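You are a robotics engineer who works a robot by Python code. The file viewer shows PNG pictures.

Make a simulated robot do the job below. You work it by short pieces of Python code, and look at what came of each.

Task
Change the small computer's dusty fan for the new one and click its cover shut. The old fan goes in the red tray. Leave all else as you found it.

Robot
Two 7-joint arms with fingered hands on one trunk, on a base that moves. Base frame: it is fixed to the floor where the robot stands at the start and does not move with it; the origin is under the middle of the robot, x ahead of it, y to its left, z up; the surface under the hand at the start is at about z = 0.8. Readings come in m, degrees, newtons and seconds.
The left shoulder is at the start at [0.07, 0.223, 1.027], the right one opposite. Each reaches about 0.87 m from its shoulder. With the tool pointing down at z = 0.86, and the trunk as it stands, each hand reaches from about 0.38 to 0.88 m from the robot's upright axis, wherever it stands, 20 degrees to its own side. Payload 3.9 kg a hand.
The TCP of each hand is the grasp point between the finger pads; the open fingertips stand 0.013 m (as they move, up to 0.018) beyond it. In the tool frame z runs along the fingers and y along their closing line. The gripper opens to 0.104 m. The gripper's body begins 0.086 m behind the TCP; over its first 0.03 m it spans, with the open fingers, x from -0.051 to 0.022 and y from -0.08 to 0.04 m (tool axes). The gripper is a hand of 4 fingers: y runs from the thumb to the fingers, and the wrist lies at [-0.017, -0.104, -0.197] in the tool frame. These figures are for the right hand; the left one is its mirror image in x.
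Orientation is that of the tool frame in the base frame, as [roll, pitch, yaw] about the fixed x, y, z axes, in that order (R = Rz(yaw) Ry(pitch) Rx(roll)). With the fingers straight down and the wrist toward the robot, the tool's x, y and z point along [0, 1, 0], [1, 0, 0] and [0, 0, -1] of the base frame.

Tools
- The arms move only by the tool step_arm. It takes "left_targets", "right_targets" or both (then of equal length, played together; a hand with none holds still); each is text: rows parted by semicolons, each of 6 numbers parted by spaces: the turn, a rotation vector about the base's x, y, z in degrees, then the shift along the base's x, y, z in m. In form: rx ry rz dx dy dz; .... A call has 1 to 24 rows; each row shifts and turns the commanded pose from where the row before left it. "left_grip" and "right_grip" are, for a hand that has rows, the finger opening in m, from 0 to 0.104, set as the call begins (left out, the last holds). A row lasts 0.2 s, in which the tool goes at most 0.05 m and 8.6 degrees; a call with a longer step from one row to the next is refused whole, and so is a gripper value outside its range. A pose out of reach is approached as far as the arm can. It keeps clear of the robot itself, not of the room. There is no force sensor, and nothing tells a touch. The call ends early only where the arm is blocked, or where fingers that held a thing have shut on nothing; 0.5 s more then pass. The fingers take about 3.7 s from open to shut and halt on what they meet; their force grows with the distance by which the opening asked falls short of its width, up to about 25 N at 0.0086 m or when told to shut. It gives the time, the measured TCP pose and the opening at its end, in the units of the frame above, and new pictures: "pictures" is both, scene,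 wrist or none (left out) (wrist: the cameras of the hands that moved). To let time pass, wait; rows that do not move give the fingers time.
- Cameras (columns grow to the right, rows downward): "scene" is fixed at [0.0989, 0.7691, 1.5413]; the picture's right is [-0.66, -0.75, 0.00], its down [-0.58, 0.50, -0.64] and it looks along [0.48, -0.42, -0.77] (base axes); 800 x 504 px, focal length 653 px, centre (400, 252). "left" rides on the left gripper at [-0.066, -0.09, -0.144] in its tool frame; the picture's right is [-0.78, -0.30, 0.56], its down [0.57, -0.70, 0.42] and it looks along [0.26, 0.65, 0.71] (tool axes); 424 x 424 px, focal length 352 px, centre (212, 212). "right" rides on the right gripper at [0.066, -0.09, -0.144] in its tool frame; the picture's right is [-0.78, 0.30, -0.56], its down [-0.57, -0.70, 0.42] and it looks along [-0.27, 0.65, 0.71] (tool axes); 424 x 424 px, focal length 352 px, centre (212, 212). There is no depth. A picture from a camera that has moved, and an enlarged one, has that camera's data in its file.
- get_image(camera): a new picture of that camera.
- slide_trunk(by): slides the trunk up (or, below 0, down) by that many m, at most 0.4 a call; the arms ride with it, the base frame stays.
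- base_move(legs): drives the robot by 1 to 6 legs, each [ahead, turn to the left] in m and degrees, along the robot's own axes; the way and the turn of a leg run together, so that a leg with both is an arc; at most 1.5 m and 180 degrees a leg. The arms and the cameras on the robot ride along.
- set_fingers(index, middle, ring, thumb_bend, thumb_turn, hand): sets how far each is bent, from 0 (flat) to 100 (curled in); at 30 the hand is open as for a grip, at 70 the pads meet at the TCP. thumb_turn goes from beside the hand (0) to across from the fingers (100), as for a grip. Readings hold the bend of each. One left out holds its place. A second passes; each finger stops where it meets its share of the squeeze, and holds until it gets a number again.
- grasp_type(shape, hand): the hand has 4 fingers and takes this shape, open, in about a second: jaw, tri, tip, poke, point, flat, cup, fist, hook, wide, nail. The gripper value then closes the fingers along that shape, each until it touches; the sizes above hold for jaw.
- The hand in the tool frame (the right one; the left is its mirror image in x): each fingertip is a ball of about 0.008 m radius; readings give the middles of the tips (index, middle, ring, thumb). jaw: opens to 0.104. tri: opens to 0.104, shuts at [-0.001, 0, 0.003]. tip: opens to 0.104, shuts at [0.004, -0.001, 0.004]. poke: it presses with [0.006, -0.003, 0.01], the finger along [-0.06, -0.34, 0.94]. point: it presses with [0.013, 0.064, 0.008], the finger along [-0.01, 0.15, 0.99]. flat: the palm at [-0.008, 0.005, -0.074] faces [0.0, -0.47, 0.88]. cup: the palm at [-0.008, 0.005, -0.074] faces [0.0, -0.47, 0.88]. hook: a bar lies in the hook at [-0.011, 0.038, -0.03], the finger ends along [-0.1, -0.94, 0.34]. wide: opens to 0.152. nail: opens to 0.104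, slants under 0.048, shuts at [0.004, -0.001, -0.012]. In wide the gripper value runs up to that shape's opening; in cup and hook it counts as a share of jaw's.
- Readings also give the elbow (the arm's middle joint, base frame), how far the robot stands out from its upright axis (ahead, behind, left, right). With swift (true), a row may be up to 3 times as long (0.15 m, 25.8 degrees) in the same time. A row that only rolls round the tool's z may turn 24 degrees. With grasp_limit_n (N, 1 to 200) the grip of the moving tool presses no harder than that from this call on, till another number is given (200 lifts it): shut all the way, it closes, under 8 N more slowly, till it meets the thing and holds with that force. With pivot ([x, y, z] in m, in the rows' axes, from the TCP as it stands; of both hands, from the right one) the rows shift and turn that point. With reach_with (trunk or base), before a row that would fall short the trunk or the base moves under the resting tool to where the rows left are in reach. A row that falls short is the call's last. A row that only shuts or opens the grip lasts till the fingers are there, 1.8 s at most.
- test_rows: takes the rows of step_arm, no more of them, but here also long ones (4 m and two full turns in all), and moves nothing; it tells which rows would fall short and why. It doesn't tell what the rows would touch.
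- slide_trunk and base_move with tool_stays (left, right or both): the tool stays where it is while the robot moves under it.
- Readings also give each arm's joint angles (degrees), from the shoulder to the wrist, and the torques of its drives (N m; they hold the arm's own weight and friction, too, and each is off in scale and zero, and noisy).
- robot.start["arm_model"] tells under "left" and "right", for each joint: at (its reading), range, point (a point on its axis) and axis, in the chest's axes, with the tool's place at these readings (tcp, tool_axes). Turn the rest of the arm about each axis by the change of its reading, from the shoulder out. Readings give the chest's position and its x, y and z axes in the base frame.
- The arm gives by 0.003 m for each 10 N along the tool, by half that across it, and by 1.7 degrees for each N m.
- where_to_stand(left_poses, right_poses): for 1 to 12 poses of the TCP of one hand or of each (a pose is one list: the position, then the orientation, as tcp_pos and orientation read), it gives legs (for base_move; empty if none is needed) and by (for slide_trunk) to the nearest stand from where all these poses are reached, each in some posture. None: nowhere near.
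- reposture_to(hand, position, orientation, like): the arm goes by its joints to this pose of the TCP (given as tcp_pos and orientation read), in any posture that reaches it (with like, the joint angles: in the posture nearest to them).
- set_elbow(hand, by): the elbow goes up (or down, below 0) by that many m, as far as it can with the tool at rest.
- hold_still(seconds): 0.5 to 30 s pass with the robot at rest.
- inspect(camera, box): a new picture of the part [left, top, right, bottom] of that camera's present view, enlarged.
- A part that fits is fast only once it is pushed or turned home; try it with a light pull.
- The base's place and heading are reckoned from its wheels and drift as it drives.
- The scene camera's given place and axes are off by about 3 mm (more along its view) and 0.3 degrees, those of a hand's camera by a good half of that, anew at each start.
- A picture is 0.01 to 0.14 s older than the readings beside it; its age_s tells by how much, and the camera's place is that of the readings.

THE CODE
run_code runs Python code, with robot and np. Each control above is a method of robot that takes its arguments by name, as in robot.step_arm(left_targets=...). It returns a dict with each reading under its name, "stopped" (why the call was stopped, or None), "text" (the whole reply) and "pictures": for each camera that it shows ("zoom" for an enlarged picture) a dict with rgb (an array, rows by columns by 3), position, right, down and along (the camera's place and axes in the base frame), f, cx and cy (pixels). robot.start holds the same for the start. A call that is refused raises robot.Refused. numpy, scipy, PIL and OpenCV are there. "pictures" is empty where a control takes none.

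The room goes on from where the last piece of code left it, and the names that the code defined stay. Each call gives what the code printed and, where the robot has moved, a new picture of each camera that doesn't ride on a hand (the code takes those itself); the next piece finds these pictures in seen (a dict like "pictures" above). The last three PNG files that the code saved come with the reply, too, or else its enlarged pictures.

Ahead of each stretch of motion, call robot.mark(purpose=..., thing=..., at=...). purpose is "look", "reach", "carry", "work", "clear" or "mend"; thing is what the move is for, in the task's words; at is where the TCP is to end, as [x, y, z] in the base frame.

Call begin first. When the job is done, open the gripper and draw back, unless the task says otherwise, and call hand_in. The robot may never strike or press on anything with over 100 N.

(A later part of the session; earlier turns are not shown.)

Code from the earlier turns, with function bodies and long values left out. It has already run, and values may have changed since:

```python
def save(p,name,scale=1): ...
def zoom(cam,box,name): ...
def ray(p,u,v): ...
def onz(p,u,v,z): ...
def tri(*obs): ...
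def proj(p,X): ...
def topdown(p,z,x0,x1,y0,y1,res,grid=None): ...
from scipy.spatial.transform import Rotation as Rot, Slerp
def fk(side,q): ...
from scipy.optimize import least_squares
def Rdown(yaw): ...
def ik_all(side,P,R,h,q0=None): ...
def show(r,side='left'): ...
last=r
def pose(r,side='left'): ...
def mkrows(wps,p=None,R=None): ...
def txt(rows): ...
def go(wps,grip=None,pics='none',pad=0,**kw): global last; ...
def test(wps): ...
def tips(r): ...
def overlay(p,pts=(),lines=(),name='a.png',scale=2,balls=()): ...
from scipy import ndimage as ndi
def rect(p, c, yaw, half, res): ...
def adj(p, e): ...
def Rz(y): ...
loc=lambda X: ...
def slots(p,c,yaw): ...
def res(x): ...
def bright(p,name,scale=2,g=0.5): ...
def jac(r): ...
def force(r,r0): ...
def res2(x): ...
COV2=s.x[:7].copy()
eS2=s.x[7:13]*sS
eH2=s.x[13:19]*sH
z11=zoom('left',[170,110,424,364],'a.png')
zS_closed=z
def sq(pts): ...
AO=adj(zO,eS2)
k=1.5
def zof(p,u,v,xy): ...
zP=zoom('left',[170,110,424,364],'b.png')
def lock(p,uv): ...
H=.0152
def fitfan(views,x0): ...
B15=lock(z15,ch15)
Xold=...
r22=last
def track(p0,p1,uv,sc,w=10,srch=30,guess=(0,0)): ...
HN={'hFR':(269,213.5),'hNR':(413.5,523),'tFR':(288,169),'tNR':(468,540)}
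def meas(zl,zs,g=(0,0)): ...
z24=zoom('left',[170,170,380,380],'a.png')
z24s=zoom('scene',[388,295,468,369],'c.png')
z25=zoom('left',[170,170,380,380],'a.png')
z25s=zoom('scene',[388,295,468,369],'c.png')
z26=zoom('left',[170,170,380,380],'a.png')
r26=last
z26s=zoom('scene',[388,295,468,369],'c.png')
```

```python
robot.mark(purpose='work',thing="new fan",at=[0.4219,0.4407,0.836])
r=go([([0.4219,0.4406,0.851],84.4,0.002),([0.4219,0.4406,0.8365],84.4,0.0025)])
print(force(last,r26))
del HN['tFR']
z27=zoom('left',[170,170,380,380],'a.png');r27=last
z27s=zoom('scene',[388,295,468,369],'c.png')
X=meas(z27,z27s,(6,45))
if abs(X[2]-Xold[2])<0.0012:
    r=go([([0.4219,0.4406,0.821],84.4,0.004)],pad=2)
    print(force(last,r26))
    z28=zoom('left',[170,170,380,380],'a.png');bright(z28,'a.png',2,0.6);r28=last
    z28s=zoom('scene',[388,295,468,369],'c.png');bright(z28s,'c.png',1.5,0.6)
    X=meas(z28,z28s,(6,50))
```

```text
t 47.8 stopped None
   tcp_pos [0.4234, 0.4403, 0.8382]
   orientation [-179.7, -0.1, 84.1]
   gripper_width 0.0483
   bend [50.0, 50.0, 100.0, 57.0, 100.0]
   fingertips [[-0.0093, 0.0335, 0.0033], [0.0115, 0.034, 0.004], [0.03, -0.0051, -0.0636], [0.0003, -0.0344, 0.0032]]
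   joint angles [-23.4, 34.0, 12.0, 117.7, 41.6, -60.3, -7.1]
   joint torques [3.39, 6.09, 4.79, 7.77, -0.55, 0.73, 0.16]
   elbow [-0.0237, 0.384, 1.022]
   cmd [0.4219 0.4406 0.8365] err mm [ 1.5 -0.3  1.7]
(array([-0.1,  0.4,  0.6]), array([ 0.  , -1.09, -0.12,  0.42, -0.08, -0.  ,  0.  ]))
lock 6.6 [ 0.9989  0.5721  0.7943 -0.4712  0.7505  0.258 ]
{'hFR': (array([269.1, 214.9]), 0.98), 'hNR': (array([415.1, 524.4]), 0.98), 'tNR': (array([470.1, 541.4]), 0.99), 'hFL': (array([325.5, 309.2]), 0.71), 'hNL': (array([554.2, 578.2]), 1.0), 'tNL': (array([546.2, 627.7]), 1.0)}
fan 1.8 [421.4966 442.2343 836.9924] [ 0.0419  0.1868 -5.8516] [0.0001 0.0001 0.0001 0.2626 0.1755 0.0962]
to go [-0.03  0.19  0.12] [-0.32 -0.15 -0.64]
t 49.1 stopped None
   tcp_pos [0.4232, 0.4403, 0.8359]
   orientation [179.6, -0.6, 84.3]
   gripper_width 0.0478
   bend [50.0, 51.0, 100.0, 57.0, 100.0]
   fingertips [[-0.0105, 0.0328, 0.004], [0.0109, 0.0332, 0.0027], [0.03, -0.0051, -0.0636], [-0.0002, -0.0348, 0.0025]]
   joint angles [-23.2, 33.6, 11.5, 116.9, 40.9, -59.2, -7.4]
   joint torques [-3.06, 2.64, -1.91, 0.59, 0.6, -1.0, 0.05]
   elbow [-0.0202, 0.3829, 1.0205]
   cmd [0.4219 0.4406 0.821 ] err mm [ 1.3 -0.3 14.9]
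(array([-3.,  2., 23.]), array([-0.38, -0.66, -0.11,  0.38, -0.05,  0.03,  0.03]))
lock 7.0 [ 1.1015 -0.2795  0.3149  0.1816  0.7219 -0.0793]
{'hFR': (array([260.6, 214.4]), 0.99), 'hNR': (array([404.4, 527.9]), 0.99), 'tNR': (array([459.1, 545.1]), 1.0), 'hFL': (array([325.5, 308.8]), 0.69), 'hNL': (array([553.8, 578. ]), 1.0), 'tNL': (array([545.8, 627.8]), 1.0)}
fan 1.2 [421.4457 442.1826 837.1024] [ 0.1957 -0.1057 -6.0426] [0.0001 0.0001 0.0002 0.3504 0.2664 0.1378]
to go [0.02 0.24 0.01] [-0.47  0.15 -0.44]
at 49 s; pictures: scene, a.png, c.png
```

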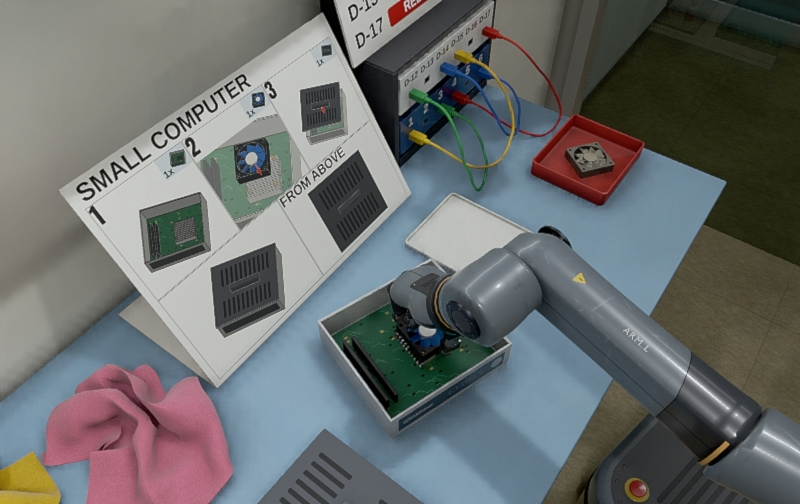

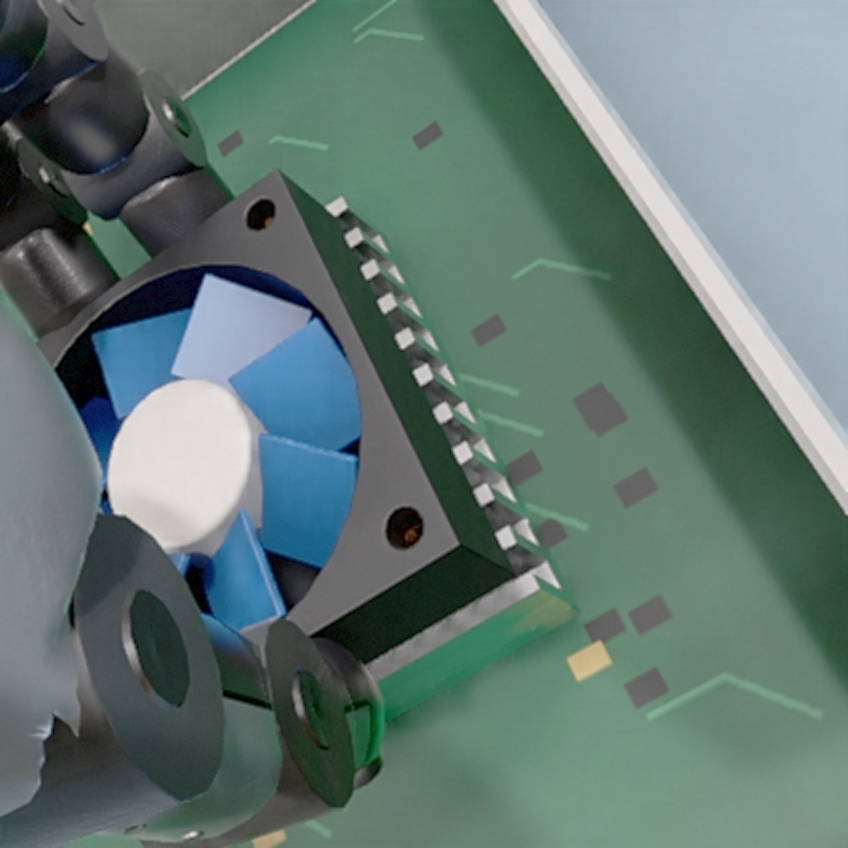

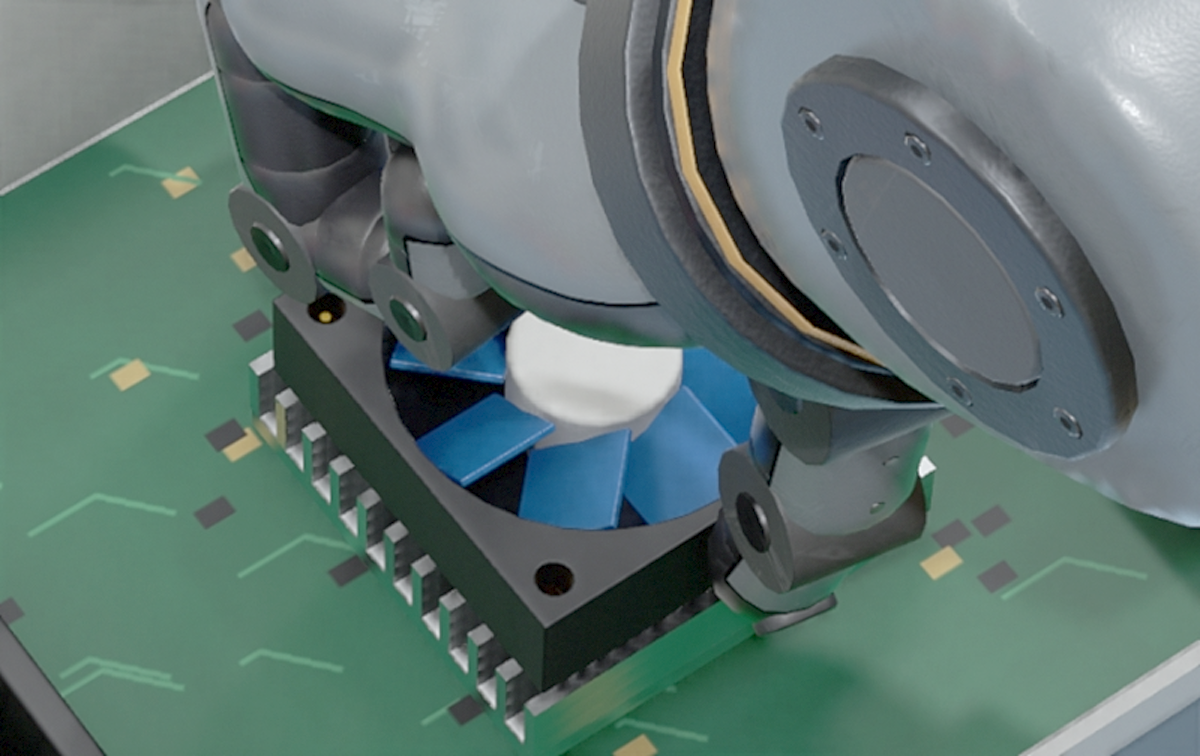

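```python
r=go([([0.4219,0.4406,0.835],84.3,0.0047),([0.4219,0.4406,0.8378],84.3,0.001)])
print(force(last,r26))
z29=zoom('left',[170,170,380,380],'a.png');bright(z29,'a.png',2,0.6);r29=last
z29s=zoom('scene',[388,295,468,369],'c.png');bright(z29s,'c.png',1.5,0.6)
X=meas(z29,z29s,(6,45))
```

```text
t 50.5 stopped None
   tcp_pos [0.4229, 0.4407, 0.8389]
   orientation [-180.0, 0.1, 84.4]
   gripper_width 0.0478
   bend [50.0, 50.0, 100.0, 57.0, 100.0]
   fingertips [[-0.0105, 0.0328, 0.004], [0.0111, 0.0341, 0.0032], [0.03, -0.0051, -0.0636], [0.0012, -0.035, 0.0034]]
   joint angles [-23.6, 33.9, 12.0, 117.9, 41.5, -60.1, -6.8]
   joint torques [4.05, 7.16, 5.01, 8.08, -0.46, 0.62, 0.24]
   elbow [-0.0227, 0.3847, 1.0237]
   cmd [0.4219 0.4406 0.8378] err mm [1.  0.1 1.1]
(array([ 1.5,  1.1, -1.9]), array([ 0.52, -0.19, -0.21, -0.05, -0.04, -0.05,  0.05]))
lock 9.6 [ 1.4116  0.8726  0.3009 -0.0078  2.2557  1.7958]
{'hFR': (array([265.9, 216.9]), 1.0), 'hNR': (array([406.1, 530.4]), 0.98), 'tNR': (array([460.6, 548.4]), 1.0), 'hFL': (array([327.4, 302.3]), 0.95), 'hNL': (array([553. , 571.8]), 1.0), 'tNL': (array([544.7, 621.7]), 1.0)}
fan 2.1 [421.1646 442.2792 839.0912] [-1.0556  0.7604 -6.5131] [0.0001 0.0001 0.0001 0.2551 0.1707 0.0955]
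to go [ 0.3   0.14 -1.98] [ 0.78 -0.72  0.03]
at 51 s; pictures: scene, a.png, c.png
```

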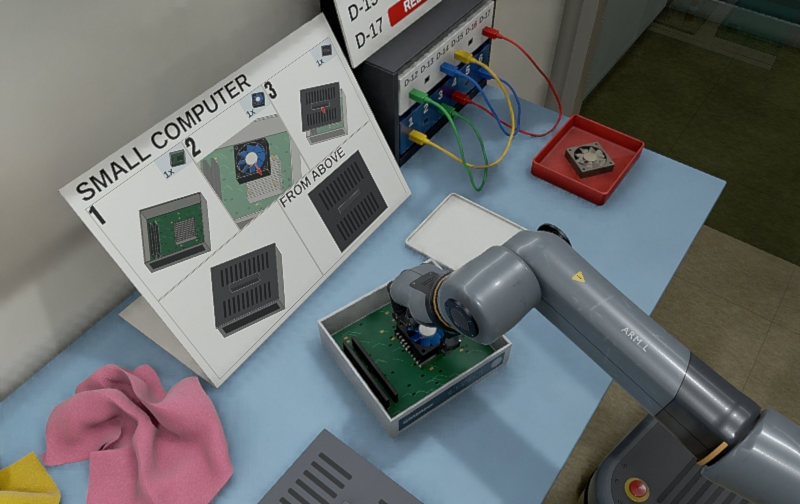

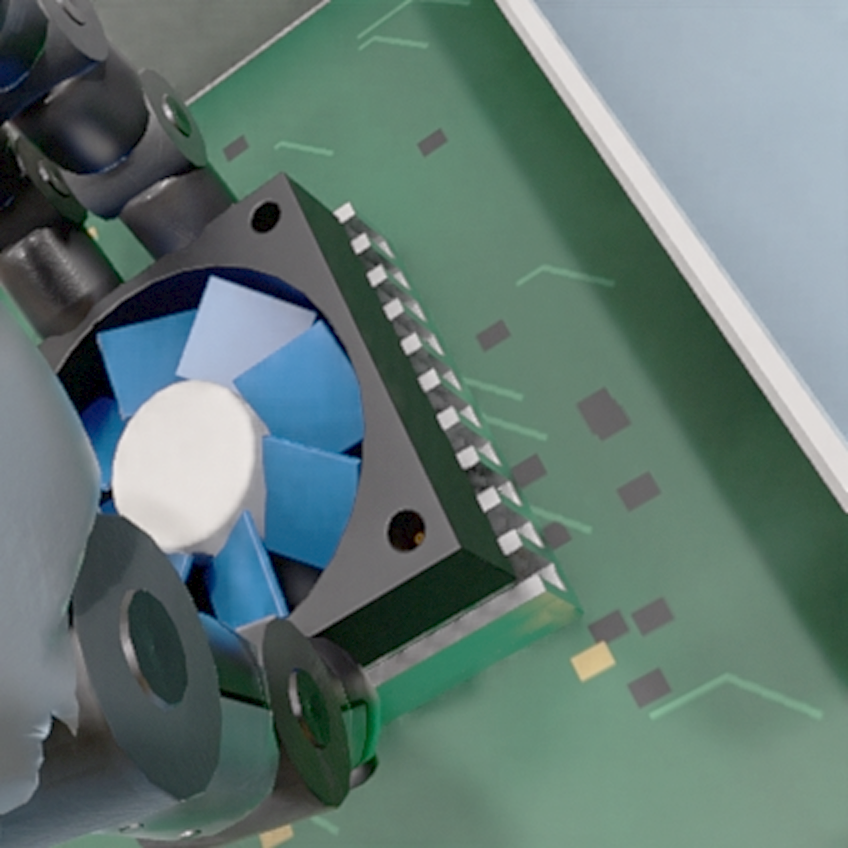

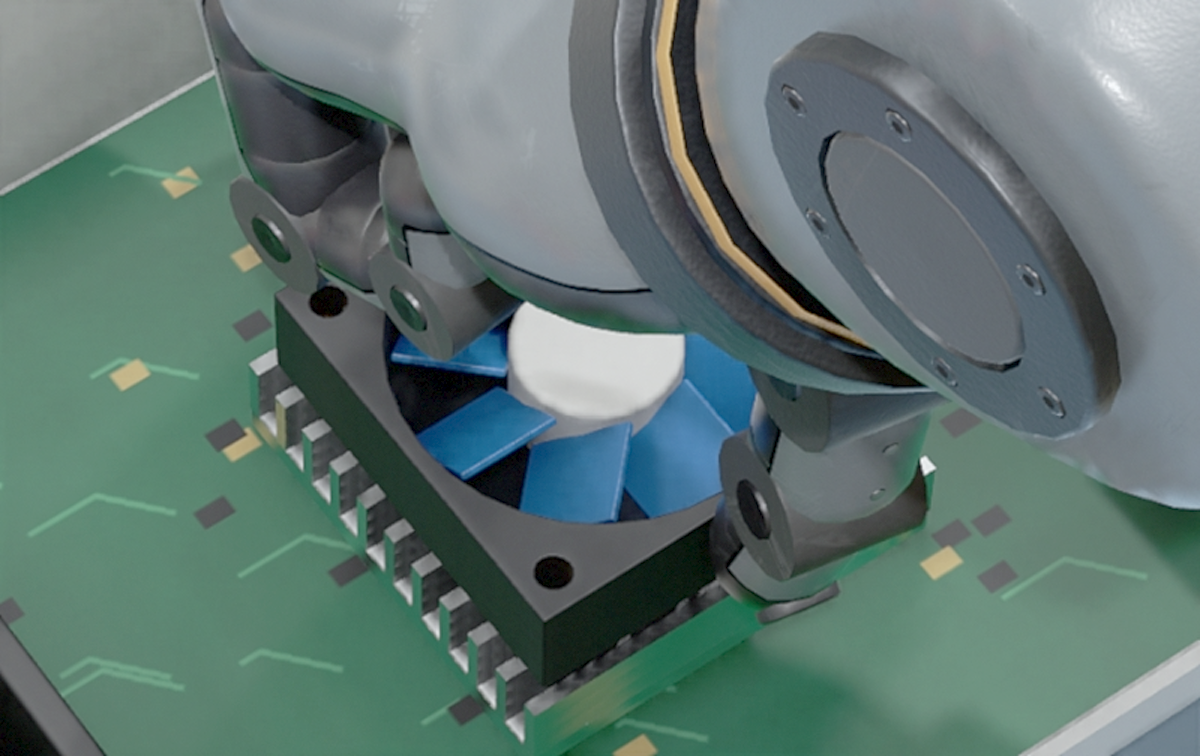

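```python
print('sink top corner',tri((AO,935/k,467/k),(B15,546/2,561/2)),'fan bottom',Xold[2]-H)
robot.mark(purpose='work',thing="new fan",at=[0.4219,0.4407,0.836])
r=go([([0.4219,0.4407,0.8503],84.2,0.0043)])
z30=zoom('left',[170,170,380,380],'a.png');bright(z30,'a.png',2,0.6);r30=last
z30s=zoom('scene',[388,295,468,369],'c.png');bright(z30s,'c.png',1.5,0.6)
X=meas(z30,z30s,(6,10))
print(force(r29,r30))
```

```text
sink top corner (array([0.3866, 0.4147, 0.8211]), [0.00018694867778307786, 0.0001869486777829881]) fan bottom 0.8219082228679867
t 51.6 stopped None
   tcp_pos [0.4212, 0.44, 0.8528]
   orientation [-180.0, 0.1, 84.4]
   gripper_width 0.0478
   bend [50.0, 50.0, 100.0, 57.0, 100.0]
   fingertips [[-0.0105, 0.0328, 0.004], [0.0111, 0.0341, 0.0032], [0.03, -0.0051, -0.0636], [0.0012, -0.035, 0.0034]]
   joint angles [-23.8, 34.6, 13.0, 119.7, 42.2, -61.8, -5.9]
   joint torques [3.86, 7.18, 5.22, 7.5, -0.74, 0.89, 0.19]
   elbow [-0.0205, 0.3876, 1.0233]
   cmd [0.4219 0.4407 0.8503] err mm [-0.7 -0.7  2.5]
lock 2.7 [ 0.7676 -0.7378 -0.2829  0.7783  0.8472  0.1861]
{'hFR': (array([265.9, 216.4]), 1.0), 'hNR': (array([406.1, 529.9]), 1.0), 'tNR': (array([460.6, 547.4]), 1.0), 'hFL': (array([335.5, 239.7]), 0.99), 'hNL': (array([563.5, 511.7]), 1.0), 'tNL': (array([555.2, 561.7]), 1.0)}
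fan 1.7 [420.569  441.4783 852.7448] [-0.3855  0.462  -6.5201] [0.0001 0.0001 0.0001 0.2533 0.1694 0.095 ]
to go [  0.9    0.95 -15.64] [ 0.11 -0.42  0.03]
(array([ 2.2,  1.7, -2.1]), array([ 0.37,  0.12,  0.04, -0.19,  0.01, -0.03, -0.01]))
at 52 s; pictures: scene, a.png, c.png
```

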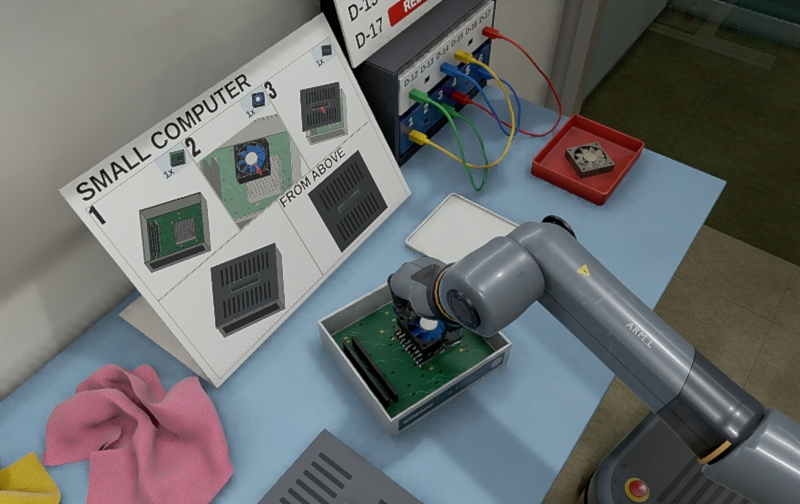

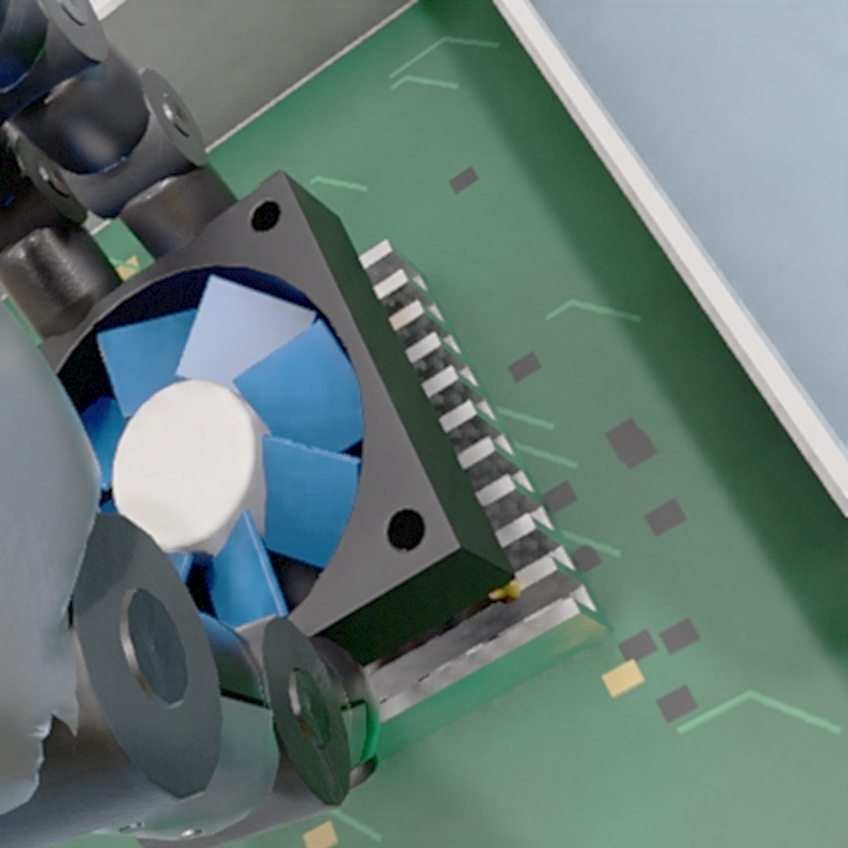

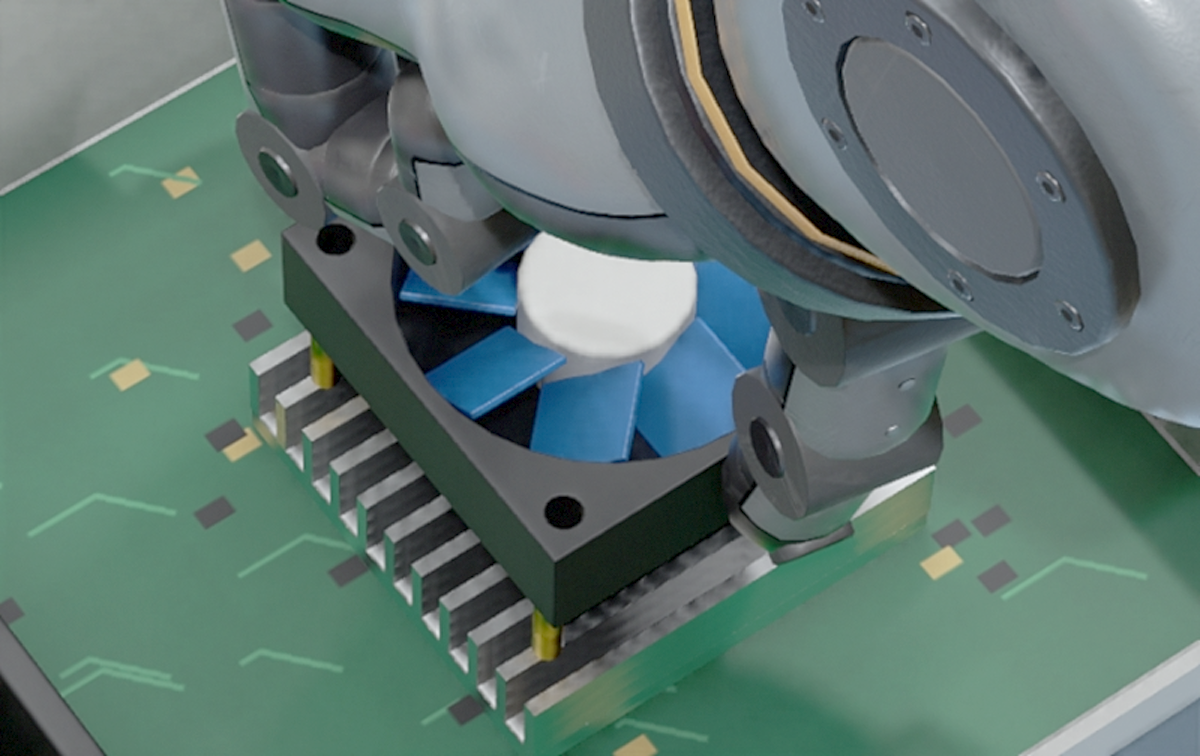

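```python
for z in (.820,.821,.822,.823): print(z,(onz(AO,248.5/k,366.5/k,z)+onz(AO,936/k,467/k,z))/2)
r=go([([0.4226,0.4414,0.8497],84.2,0.002),([0.4226,0.4414,0.835],84.2,0.0025)])
print(force(last,r30))
z31=zoom('left',[170,170,380,380],'a.png');r31=last
z31s=zoom('scene',[388,295,468,369],'c.png')
X=meas(z31,z31s,(6,45))
if abs(X[2]-Xold[2])<0.0012:
    r=go([([0.4226,0.4414,0.822],84.2,0.0045)],pad=2)
    print(force(last,r30))
    z32=zoom('left',[170,170,380,380],'a.png');bright(z32,'a.png',2,0.6);r32=last
    z32s=zoom('scene',[388,295,468,369],'c.png');bright(z32s,'c.png',1.5,0.6)
    X=meas(z32,z32s,(6,50))
```

```text
0.82 [0.4218 0.4419 0.82  ]
0.821 [0.4213 0.4424 0.821 ]
0.822 [0.4209 0.4428 0.822 ]
0.823 [0.4204 0.4433 0.823 ]
t 53.4 stopped None
   tcp_pos [0.4217, 0.4403, 0.8373]
   orientation [-180.0, 0.1, 84.4]
   gripper_width 0.0478
   bend [50.0, 50.0, 100.0, 57.0, 100.0]
   fingertips [[-0.0105, 0.0328, 0.004], [0.0111, 0.0341, 0.0032], [0.03, -0.0051, -0.0636], [0.0012, -0.035, 0.0034]]
   joint angles [-23.6, 34.0, 11.8, 117.7, 41.5, -59.9, -6.9]
   joint torques [3.75, 6.34, 4.89, 7.24, -0.7, 0.81, 0.12]
   elbow [-0.0225, 0.387, 1.0251]
   cmd [0.4226 0.4414 0.835 ] err mm [-0.9 -1.1  2.3]
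(array([-0.4,  0.1,  1.4]), array([ 0.17, -0.62,  0.07,  0.16, -0.02, -0.01, -0.06]))
lock 7.0 [ 1.4829  0.6047  0.9035 -0.5316  0.9876  0.1254]
{'hFR': (array([266.4, 216.4]), 0.95), 'hNR': (array([406.9, 530.1]), 0.99), 'tNR': (array([461.1, 547.9]), 1.0), 'hFL': (array([328. , 307.5]), 0.72), 'hNL': (array([553. , 577.1]), 1.0), 'tNL': (array([545.3, 626.3]), 1.0)}
fan 2.2 [421.2706 442.1188 837.3175] [-0.3449  0.5274 -6.4508] [0.0001 0.0001 0.0001 0.2576 0.1723 0.0957]
to go [ 0.19  0.3  -0.21] [ 0.07 -0.49 -0.04]
t 54.5 stopped None
   tcp_pos [0.4225, 0.4397, 0.8368]
   orientation [179.4, -0.4, 84.2]
   gripper_width 0.0477
   bend [50.0, 51.0, 100.0, 57.0, 100.0]
   fingertips [[-0.0105, 0.0328, 0.004], [0.0112, 0.0328, 0.004], [0.03, -0.0051, -0.0636], [0.0012, -0.035, 0.0034]]
   joint angles [-23.4, 33.8, 11.5, 117.0, 41.1, -58.9, -7.3]
   joint torques [-1.83, 4.3, -0.42, 0.8, 0.11, -0.65, 0.02]
   elbow [-0.0227, 0.3856, 1.0212]
   cmd [0.4226 0.4414 0.822 ] err mm [-0.1 -1.7 14.8]
(array([-2.8,  0.5, 20.3]), array([-0.2 ,  0.37,  0.04, -0.06,  0.03,  0.02, -0.01]))
lock 13.7 [ 1.7171  0.6141  3.1454 -0.7561  0.915   0.2638]
{'hFR': (array([262.4, 214.9]), 0.99), 'hNR': (array([402.4, 530.4]), 0.97), 'tNR': (array([457.1, 548.4]), 1.0), 'hFL': (array([326.7, 308.1]), 0.63), 'hNL': (array([551.3, 578.8]), 1.0), 'tNL': (array([543., 628.]), 1.0)}
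fan 0.9 [421.3735 442.1556 837.1533] [-0.2622 -0.2117 -6.6475] [0.0001 0.0001 0.0002 0.3513 0.2659 0.1385]
to go [ 0.09  0.27 -0.05] [-0.02  0.25  0.16]
at 55 s; pictures: scene, a.png, c.png
```

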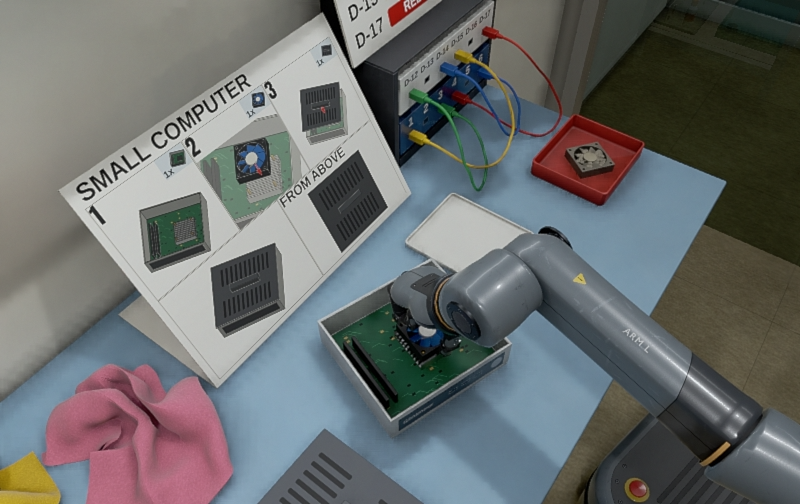

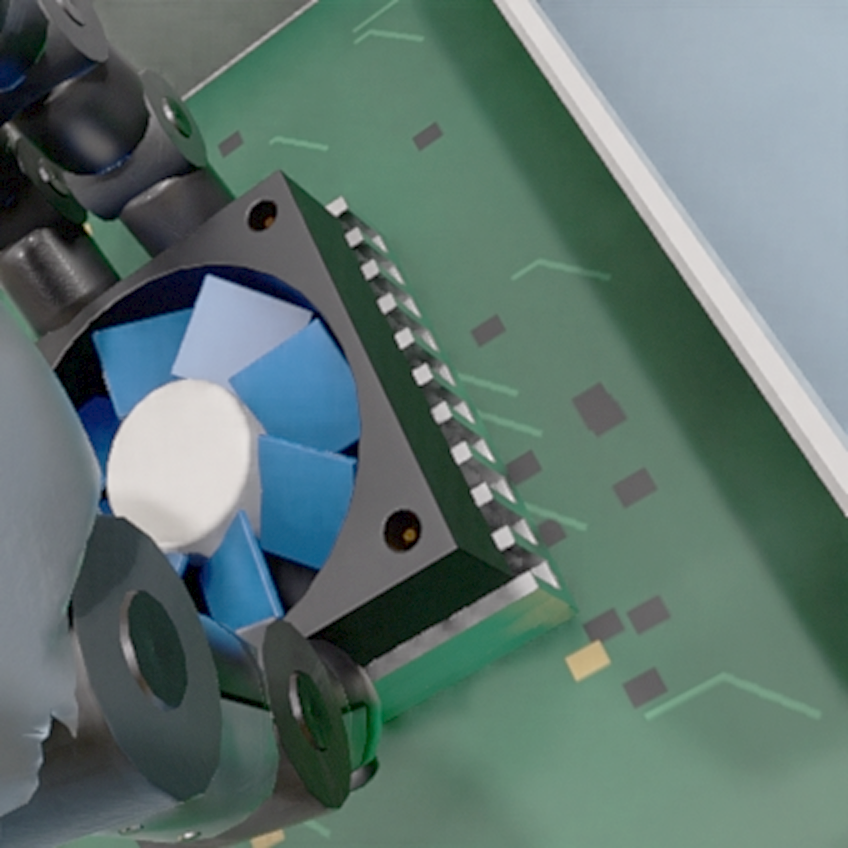

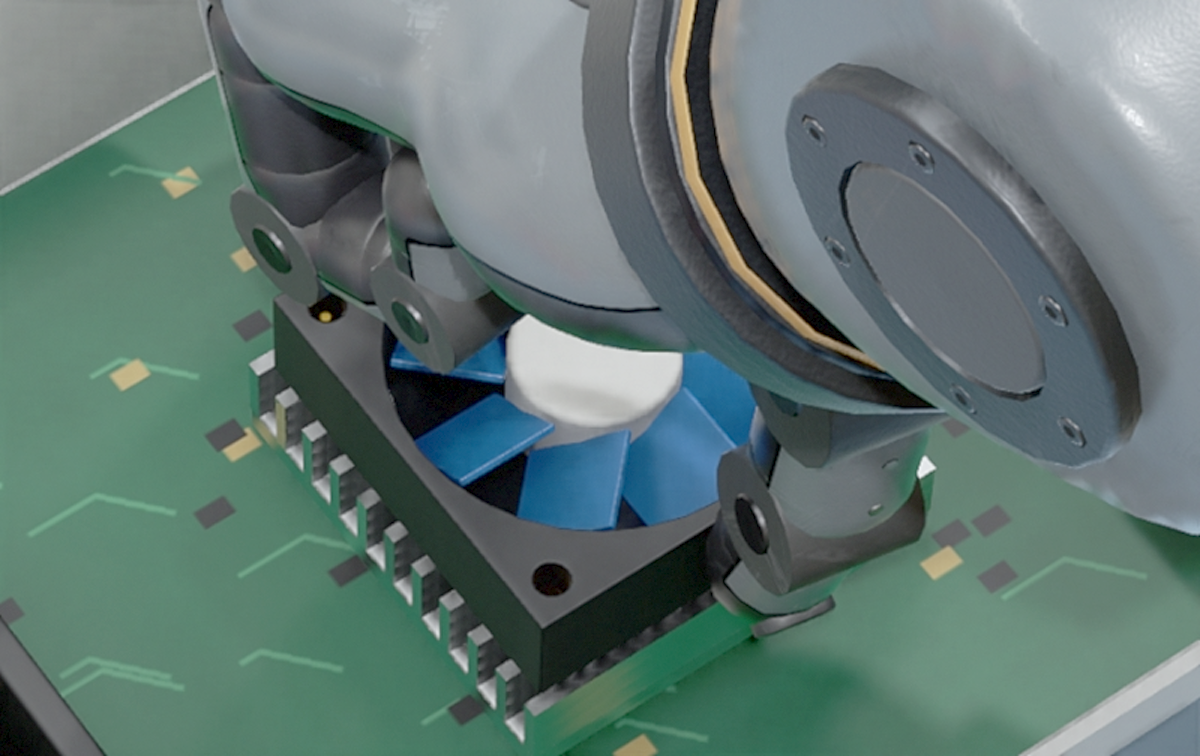

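```python
robot.mark(purpose='clear',thing="new fan",at=[0.4226,0.4414,0.875])
r=go([([0.4226,0.4414,0.8335],84.2,0.006)])
r=go([([0.4226,0.4414,0.8335],84.2)],grip=0.07)
z33=zoom('left',[170,170,380,380],'a.png')
assert last['left_gripper_width']>0.066
r=go([([0.4226,0.4414,0.858],84.2,0.013)])
robot.mark(purpose='reach',thing="small computer's cover",at=[0.312,0.69,0.825])
r=go([([0.418,0.455,0.887],85,0.035),([0.33,0.645,0.887],97,0.042),([0.312,0.69,0.86],100,0.028)],grip=0.034)
z34=zoom('left',[170,120,424,400],'a.png');bright(z34,'a.png',2,0.7);r34=last
z34s=zoom('scene',[388,295,468,369],'c.png');bright(z34s,'c.png',1.5,0.6)
zC2=zoom('scene',[310,250,520,440],'b.png');bright(zC2,'b.png',1.5,0.8)
```

```text
t 55.2 stopped None
   tcp_pos [0.4235, 0.4416, 0.8368]
   orientation [-179.9, -0.1, 84.3]
   gripper_width 0.0477
   bend [50.0, 51.0, 100.0, 57.0, 100.0]
   fingertips [[-0.0105, 0.0328, 0.004], [0.0112, 0.0328, 0.004], [0.03, -0.0051, -0.0636], [0.0012, -0.035, 0.0034]]
   joint angles [-23.4, 34.1, 11.7, 117.4, 41.5, -59.7, -6.9]
   joint torques [2.5, 6.12, 4.76, 6.74, -0.61, 0.83, 0.09]
   elbow [-0.0195, 0.3863, 1.0265]
   cmd [0.4226 0.4414 0.8335] err mm [0.9 0.2 3.3]
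t 56.7 stopped None
   tcp_pos [0.424, 0.4411, 0.8352]
   orientation [-179.9, 0.0, 84.3]
   gripper_width 0.07
   bend [43.0, 43.0, 96.0, 44.0, 99.0]
   fingertips [[-0.0114, 0.0443, 0.0032], [0.0105, 0.0429, 0.0038], [0.0304, -0.0066, -0.0551], [-0.0003, -0.0439, 0.0034]]
   joint angles [-23.4, 34.0, 11.6, 117.2, 41.5, -59.6, -7.0]
   joint torques [3.34, 6.87, 5.02, 7.84, -0.65, 0.76, 0.19]
   elbow [-0.0195, 0.3863, 1.0265]
   cmd [0.4226 0.4414 0.8335] err mm [ 1.4 -0.3  1.7]
t 57.5 stopped None
   tcp_pos [0.4215, 0.4417, 0.8601]
   orientation [-179.9, 0.0, 84.3]
   gripper_width 0.0701
   bend [43.0, 43.0, 95.0, 44.0, 99.0]
   fingertips [[-0.0114, 0.0443, 0.0032], [0.0105, 0.0429, 0.0038], [0.0296, -0.0071, -0.0538], [-0.0003, -0.0439, 0.0034]]
   joint angles [-23.5, 34.5, 14.0, 120.4, 42.6, -63.2, -6.1]
   joint torques [3.68, 7.13, 4.89, 7.91, -0.73, 0.68, 0.21]
   elbow [-0.018, 0.3873, 1.0257]
   cmd [0.4226 0.4414 0.858 ] err mm [-1.1  0.3  2.1]
t 59.6 stopped None
   tcp_pos [0.3104, 0.6887, 0.8625]
   orientation [179.8, 0.0, 99.8]
   gripper_width 0.0342
   bend [57.0, 57.0, 95.0, 56.0, 100.0]
   fingertips [[-0.0097, 0.0243, 0.0036], [0.0109, 0.0253, 0.0038], [0.0296, -0.0071, -0.0538], [-0.0006, -0.0256, 0.0026]]
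   joint angles [-26.8, 42.6, 39.4, 91.7, 66.3, -61.4, -27.8]
   joint torques [0.74, 12.1, 6.18, 6.65, -0.48, 0.77, 0.2]
   elbow [-0.0332, 0.4274, 1.0646]
   cmd [0.312 0.69  0.86 ] err mm [-1.6 -1.3  2.5]
at 60 s; pictures: scene, a.png, c.png, b.png
```

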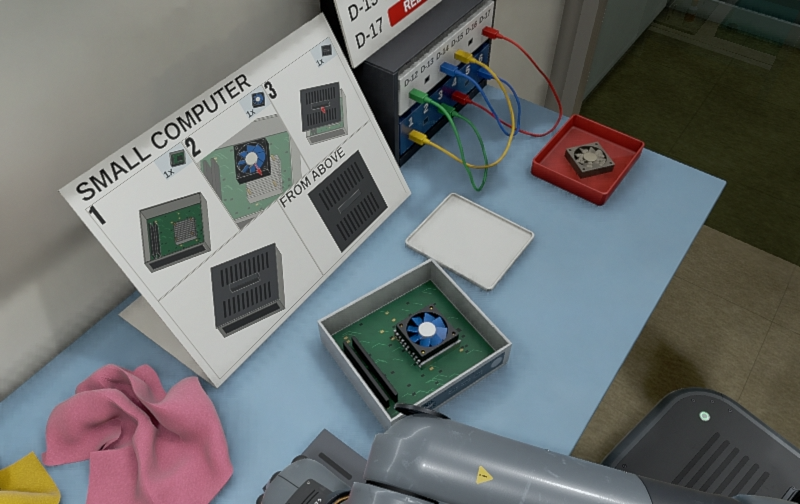

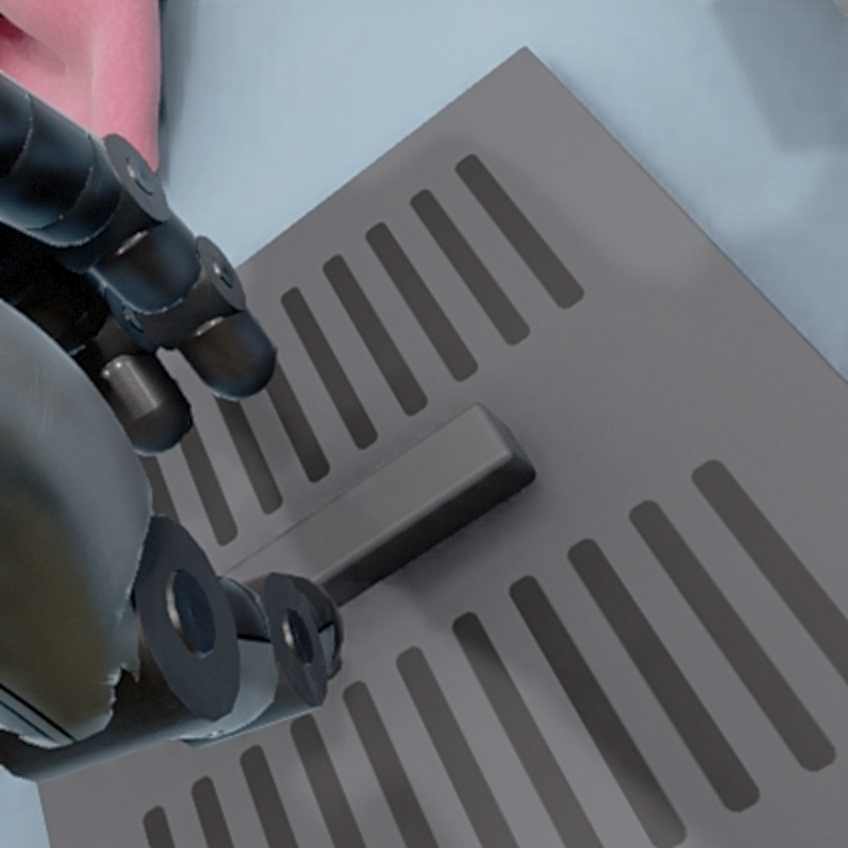

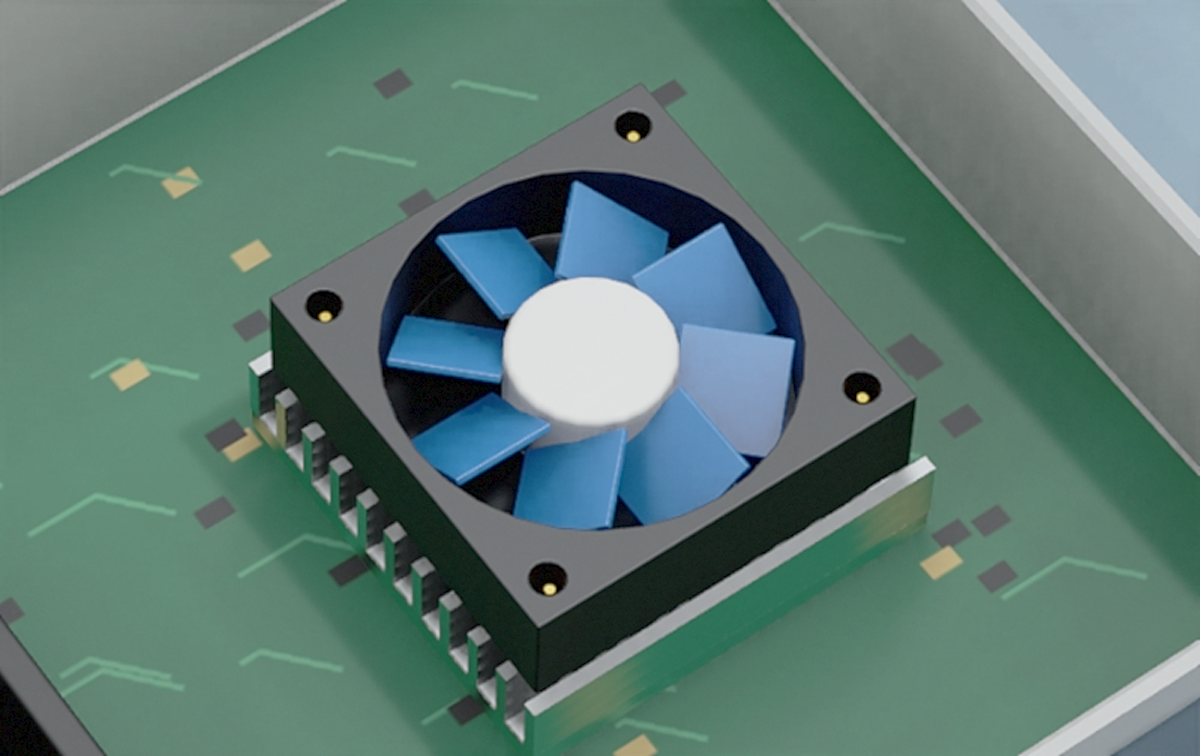

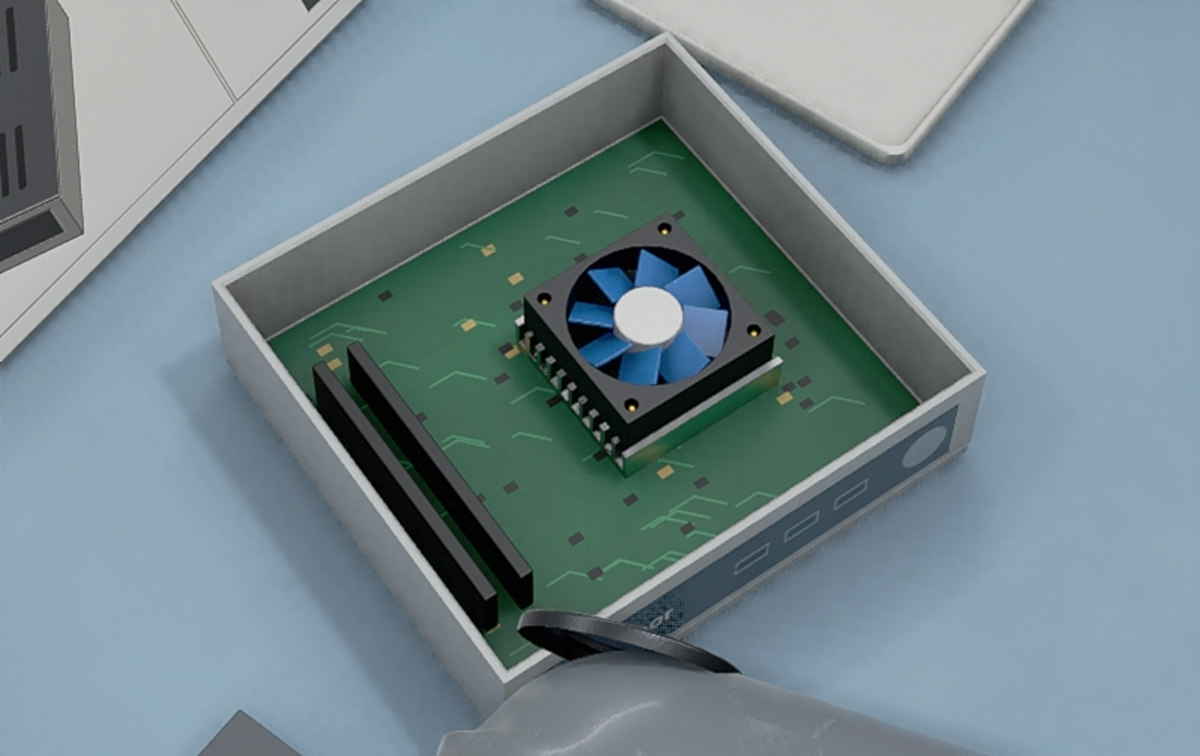

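```python
pitch,a0,a1=COV2[4:7]
def slots2(p,c,yaw):
    im,P=rect(p,c,yaw,0.1,0.00025)
    g=ndi.gaussian_filter(im.mean(2),1.0); bg=ndi.grey_closing(g,size=(1,41)); bg=ndi.gaussian_filter(bg,3)
    m=(g<0.76*bg)&(g>3); m=ndi.binary_opening(m,iterations=3)
    lab,n=ndi.label(m); L=[]
    for i in range(1,n+1):
        rr,cc=np.nonzero(lab==i)
        h=np.ptp(rr);w=np.ptp(cc)
        if 175<h<215 and 15<w<36 and len(rr)>0.6*h*w:
            pts=P[rr,cc];mu=pts.mean(0);ev,V=np.linalg.eigh(np.cov(pts[:,:2].T));d=np.r_[V[:,1]*np.sign(V[:,1]@Rz(yaw)[:2,0]),0]*np.sqrt(3*ev[1])
            L.append((0.1-rr.mean()*.00025,0.1-cc.mean()*.00025,proj(p,mu+d),proj(p,mu-d),2*np.linalg.norm(d)))
    med=np.median([l[4] for l in L])
    return [(np.sign(l[0]),round(l[1]/0.013),l[2],l[3]) for l in L if abs(l[4]-med)<0.0015]
def fitcover(ps,c,yaw):
    O=[(p,slots2(p,c,yaw)) for p in ps]
    def f(x):
        R=Rot.from_euler('xyz',x[3:],degrees=True).as_matrix();o=[]
        for p,S in O:
            for s_,k_,u1,u2 in S: o+=[(proj(p,x[:3]+R@[s_*a0+a1,k_*pitch,0])-u1)/.4,(proj(p,x[:3]+R@[s_*a0-a1,k_*pitch,0])-u2)/.4]
        return np.concatenate(o)
    s=least_squares(f,np.r_[c,0,0,yaw],x_scale='jac',loss='soft_l1')
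    print('cover',[len(S) for p,S in O],round(s.cost,1),(s.x[:3]*1000).round(2),s.x[3:].round(2));return s.x
Xc0=fitcover([adj(z11,eH2)],COV2[:3],-6.5)
Xc0b=fitcover([adj(z11,eH2),adj(zS_closed,eS2)],COV2[:3],-6.5)
Xp=fitcover([adj(z34,eH2)],[0.3115,0.69,0.812],10)
Xp2=fitcover([adj(zP,eH2)],[0.3115,0.69,0.812],10)
```

```text
cover [4] 0.4 [423.77 464.2  854.93] [-0.09 -0.23 -6.51]
cover [4, 10] 15.6 [424.04 464.24 853.85] [-0.71 -0.45 -6.49]
cover [7] 1.4 [309.68 689.41 811.69] [-0.06  0.04 11.53]
cover [5] 11.8 [313.34 689.45 807.8 ] [ 0.36 -1.3  11.49]
at 60 s; pictures: none, as the robot has not moved
```

```python
robot.mark(purpose='reach',thing="small computer's cover",at=[0.3112,0.6898,0.825])
r=go([([0.3112,0.6898,0.834],101.5,0.013),([0.3112,0.6898,0.8232],101.5,0.0055)])
r=go([([0.3112,0.6898,0.8232],101.5)],grip=0.0)
z35=zoom('left',[170,110,424,364],'a.png');bright(z35,'a.png',2,0.7);r35=last
Xp=fitcover([adj(z35,eH2)],[0.3105,0.6894,0.812],11.5)
if 0.006<last['left_gripper_width']<0.013:
    robot.mark(purpose='carry',thing="small computer's cover",at=[0.4242,0.4649,0.869])
    r=go([([0.3112,0.6898,0.835],101.5,0.012),([0.313,0.686,0.88],101,0.023),([0.33,0.65,0.903],98,0.024),([0.415,0.482,0.903],84.5,0.032),([0.4245,0.465,0.896],83.5,0.021),([0.4245,0.465,0.884],83.5,0.006)])
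    z36=zoom('left',[160,150,424,424],'a.png');bright(z36,'a.png',2,0.7);r36=last
    z36s=zoom('scene',[290,250,540,450],'b.png');bright(z36s,'b.png',1.5,0.7)
    c=np.array(last['left_tcp_pos'])-[0,0,.0135]
    Xc=fitcover([adj(z36,eH2)],c,-6.5);Xc=fitcover([adj(z36,eH2),adj(z36s,eS2)],c,-6.5);print(COV2[:4])
```

```text
t 60.9 stopped None
   tcp_pos [0.3096, 0.6892, 0.8241]
   orientation [179.9, 0.0, 101.3]
   gripper_width 0.0342
   bend [57.0, 57.0, 95.0, 56.0, 100.0]
   fingertips [[-0.0097, 0.0243, 0.0036], [0.0109, 0.0253, 0.0038], [0.0296, -0.0071, -0.0538], [-0.0006, -0.0256, 0.0026]]
   joint angles [-24.9, 40.6, 36.5, 87.7, 64.3, -57.5, -29.0]
   joint torques [1.17, 11.96, 6.09, 6.77, -0.48, 0.74, 0.17]
   elbow [-0.0245, 0.4186, 1.0543]
   cmd [0.3112 0.6898 0.8232] err mm [-1.6 -0.6  0.9]
t 62.8 stopped None
   tcp_pos [0.3094, 0.6894, 0.8241]
   orientation [179.9, 0.0, 101.3]
   gripper_width 0.0086
   bend [68.0, 68.0, 98.0, 65.0, 100.0]
   fingertips [[-0.0077, 0.011, 0.0022], [0.01, 0.0108, 0.0035], [0.0298, -0.0066, -0.0587], [0.0, -0.0122, 0.0015]]
   joint angles [-24.9, 40.6, 36.5, 87.7, 64.4, -57.5, -29.1]
   joint torques [1.31, 12.0, 6.74, 6.76, -0.41, 0.69, 0.2]
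   elbow [-0.0245, 0.4186, 1.0543]
   cmd [0.3112 0.6898 0.8232] err mm [-1.8 -0.4  0.9]
cover [4] 1.0 [307.9  688.52 810.98] [-0.17  0.03 12.51]
t 66.1 stopped None
   tcp_pos [0.4248, 0.4658, 0.8849]
   orientation [179.9, 0.0, 83.5]
   gripper_width 0.008
   bend [68.0, 68.0, 100.0, 65.0, 100.0]
   fingertips [[-0.0079, 0.0109, 0.004], [0.0111, 0.0094, 0.0037], [0.0298, -0.0036, -0.0638], [0.0, -0.0122, 0.0015]]
   joint angles [-23.3, 39.4, 17.9, 119.7, 49.4, -64.5, -7.2]
   joint torques [4.61, 7.79, 6.11, 7.16, -0.77, 0.98, 0.22]
   elbow [-0.0163, 0.4078, 1.0396]
   cmd [0.4245 0.465  0.884 ] err mm [0.3 0.8 0.9]
cover [8] 33.3 [421.   463.6  872.25] [ 0.79  2.78 -3.51]
cover [8, 8] 129.4 [422.52 464.11 870.  ] [ 0.9   2.22 -3.78]
[ 0.4235  0.4647  0.8543 -6.4767]
at 66 s; pictures: scene, a.png, b.png
```

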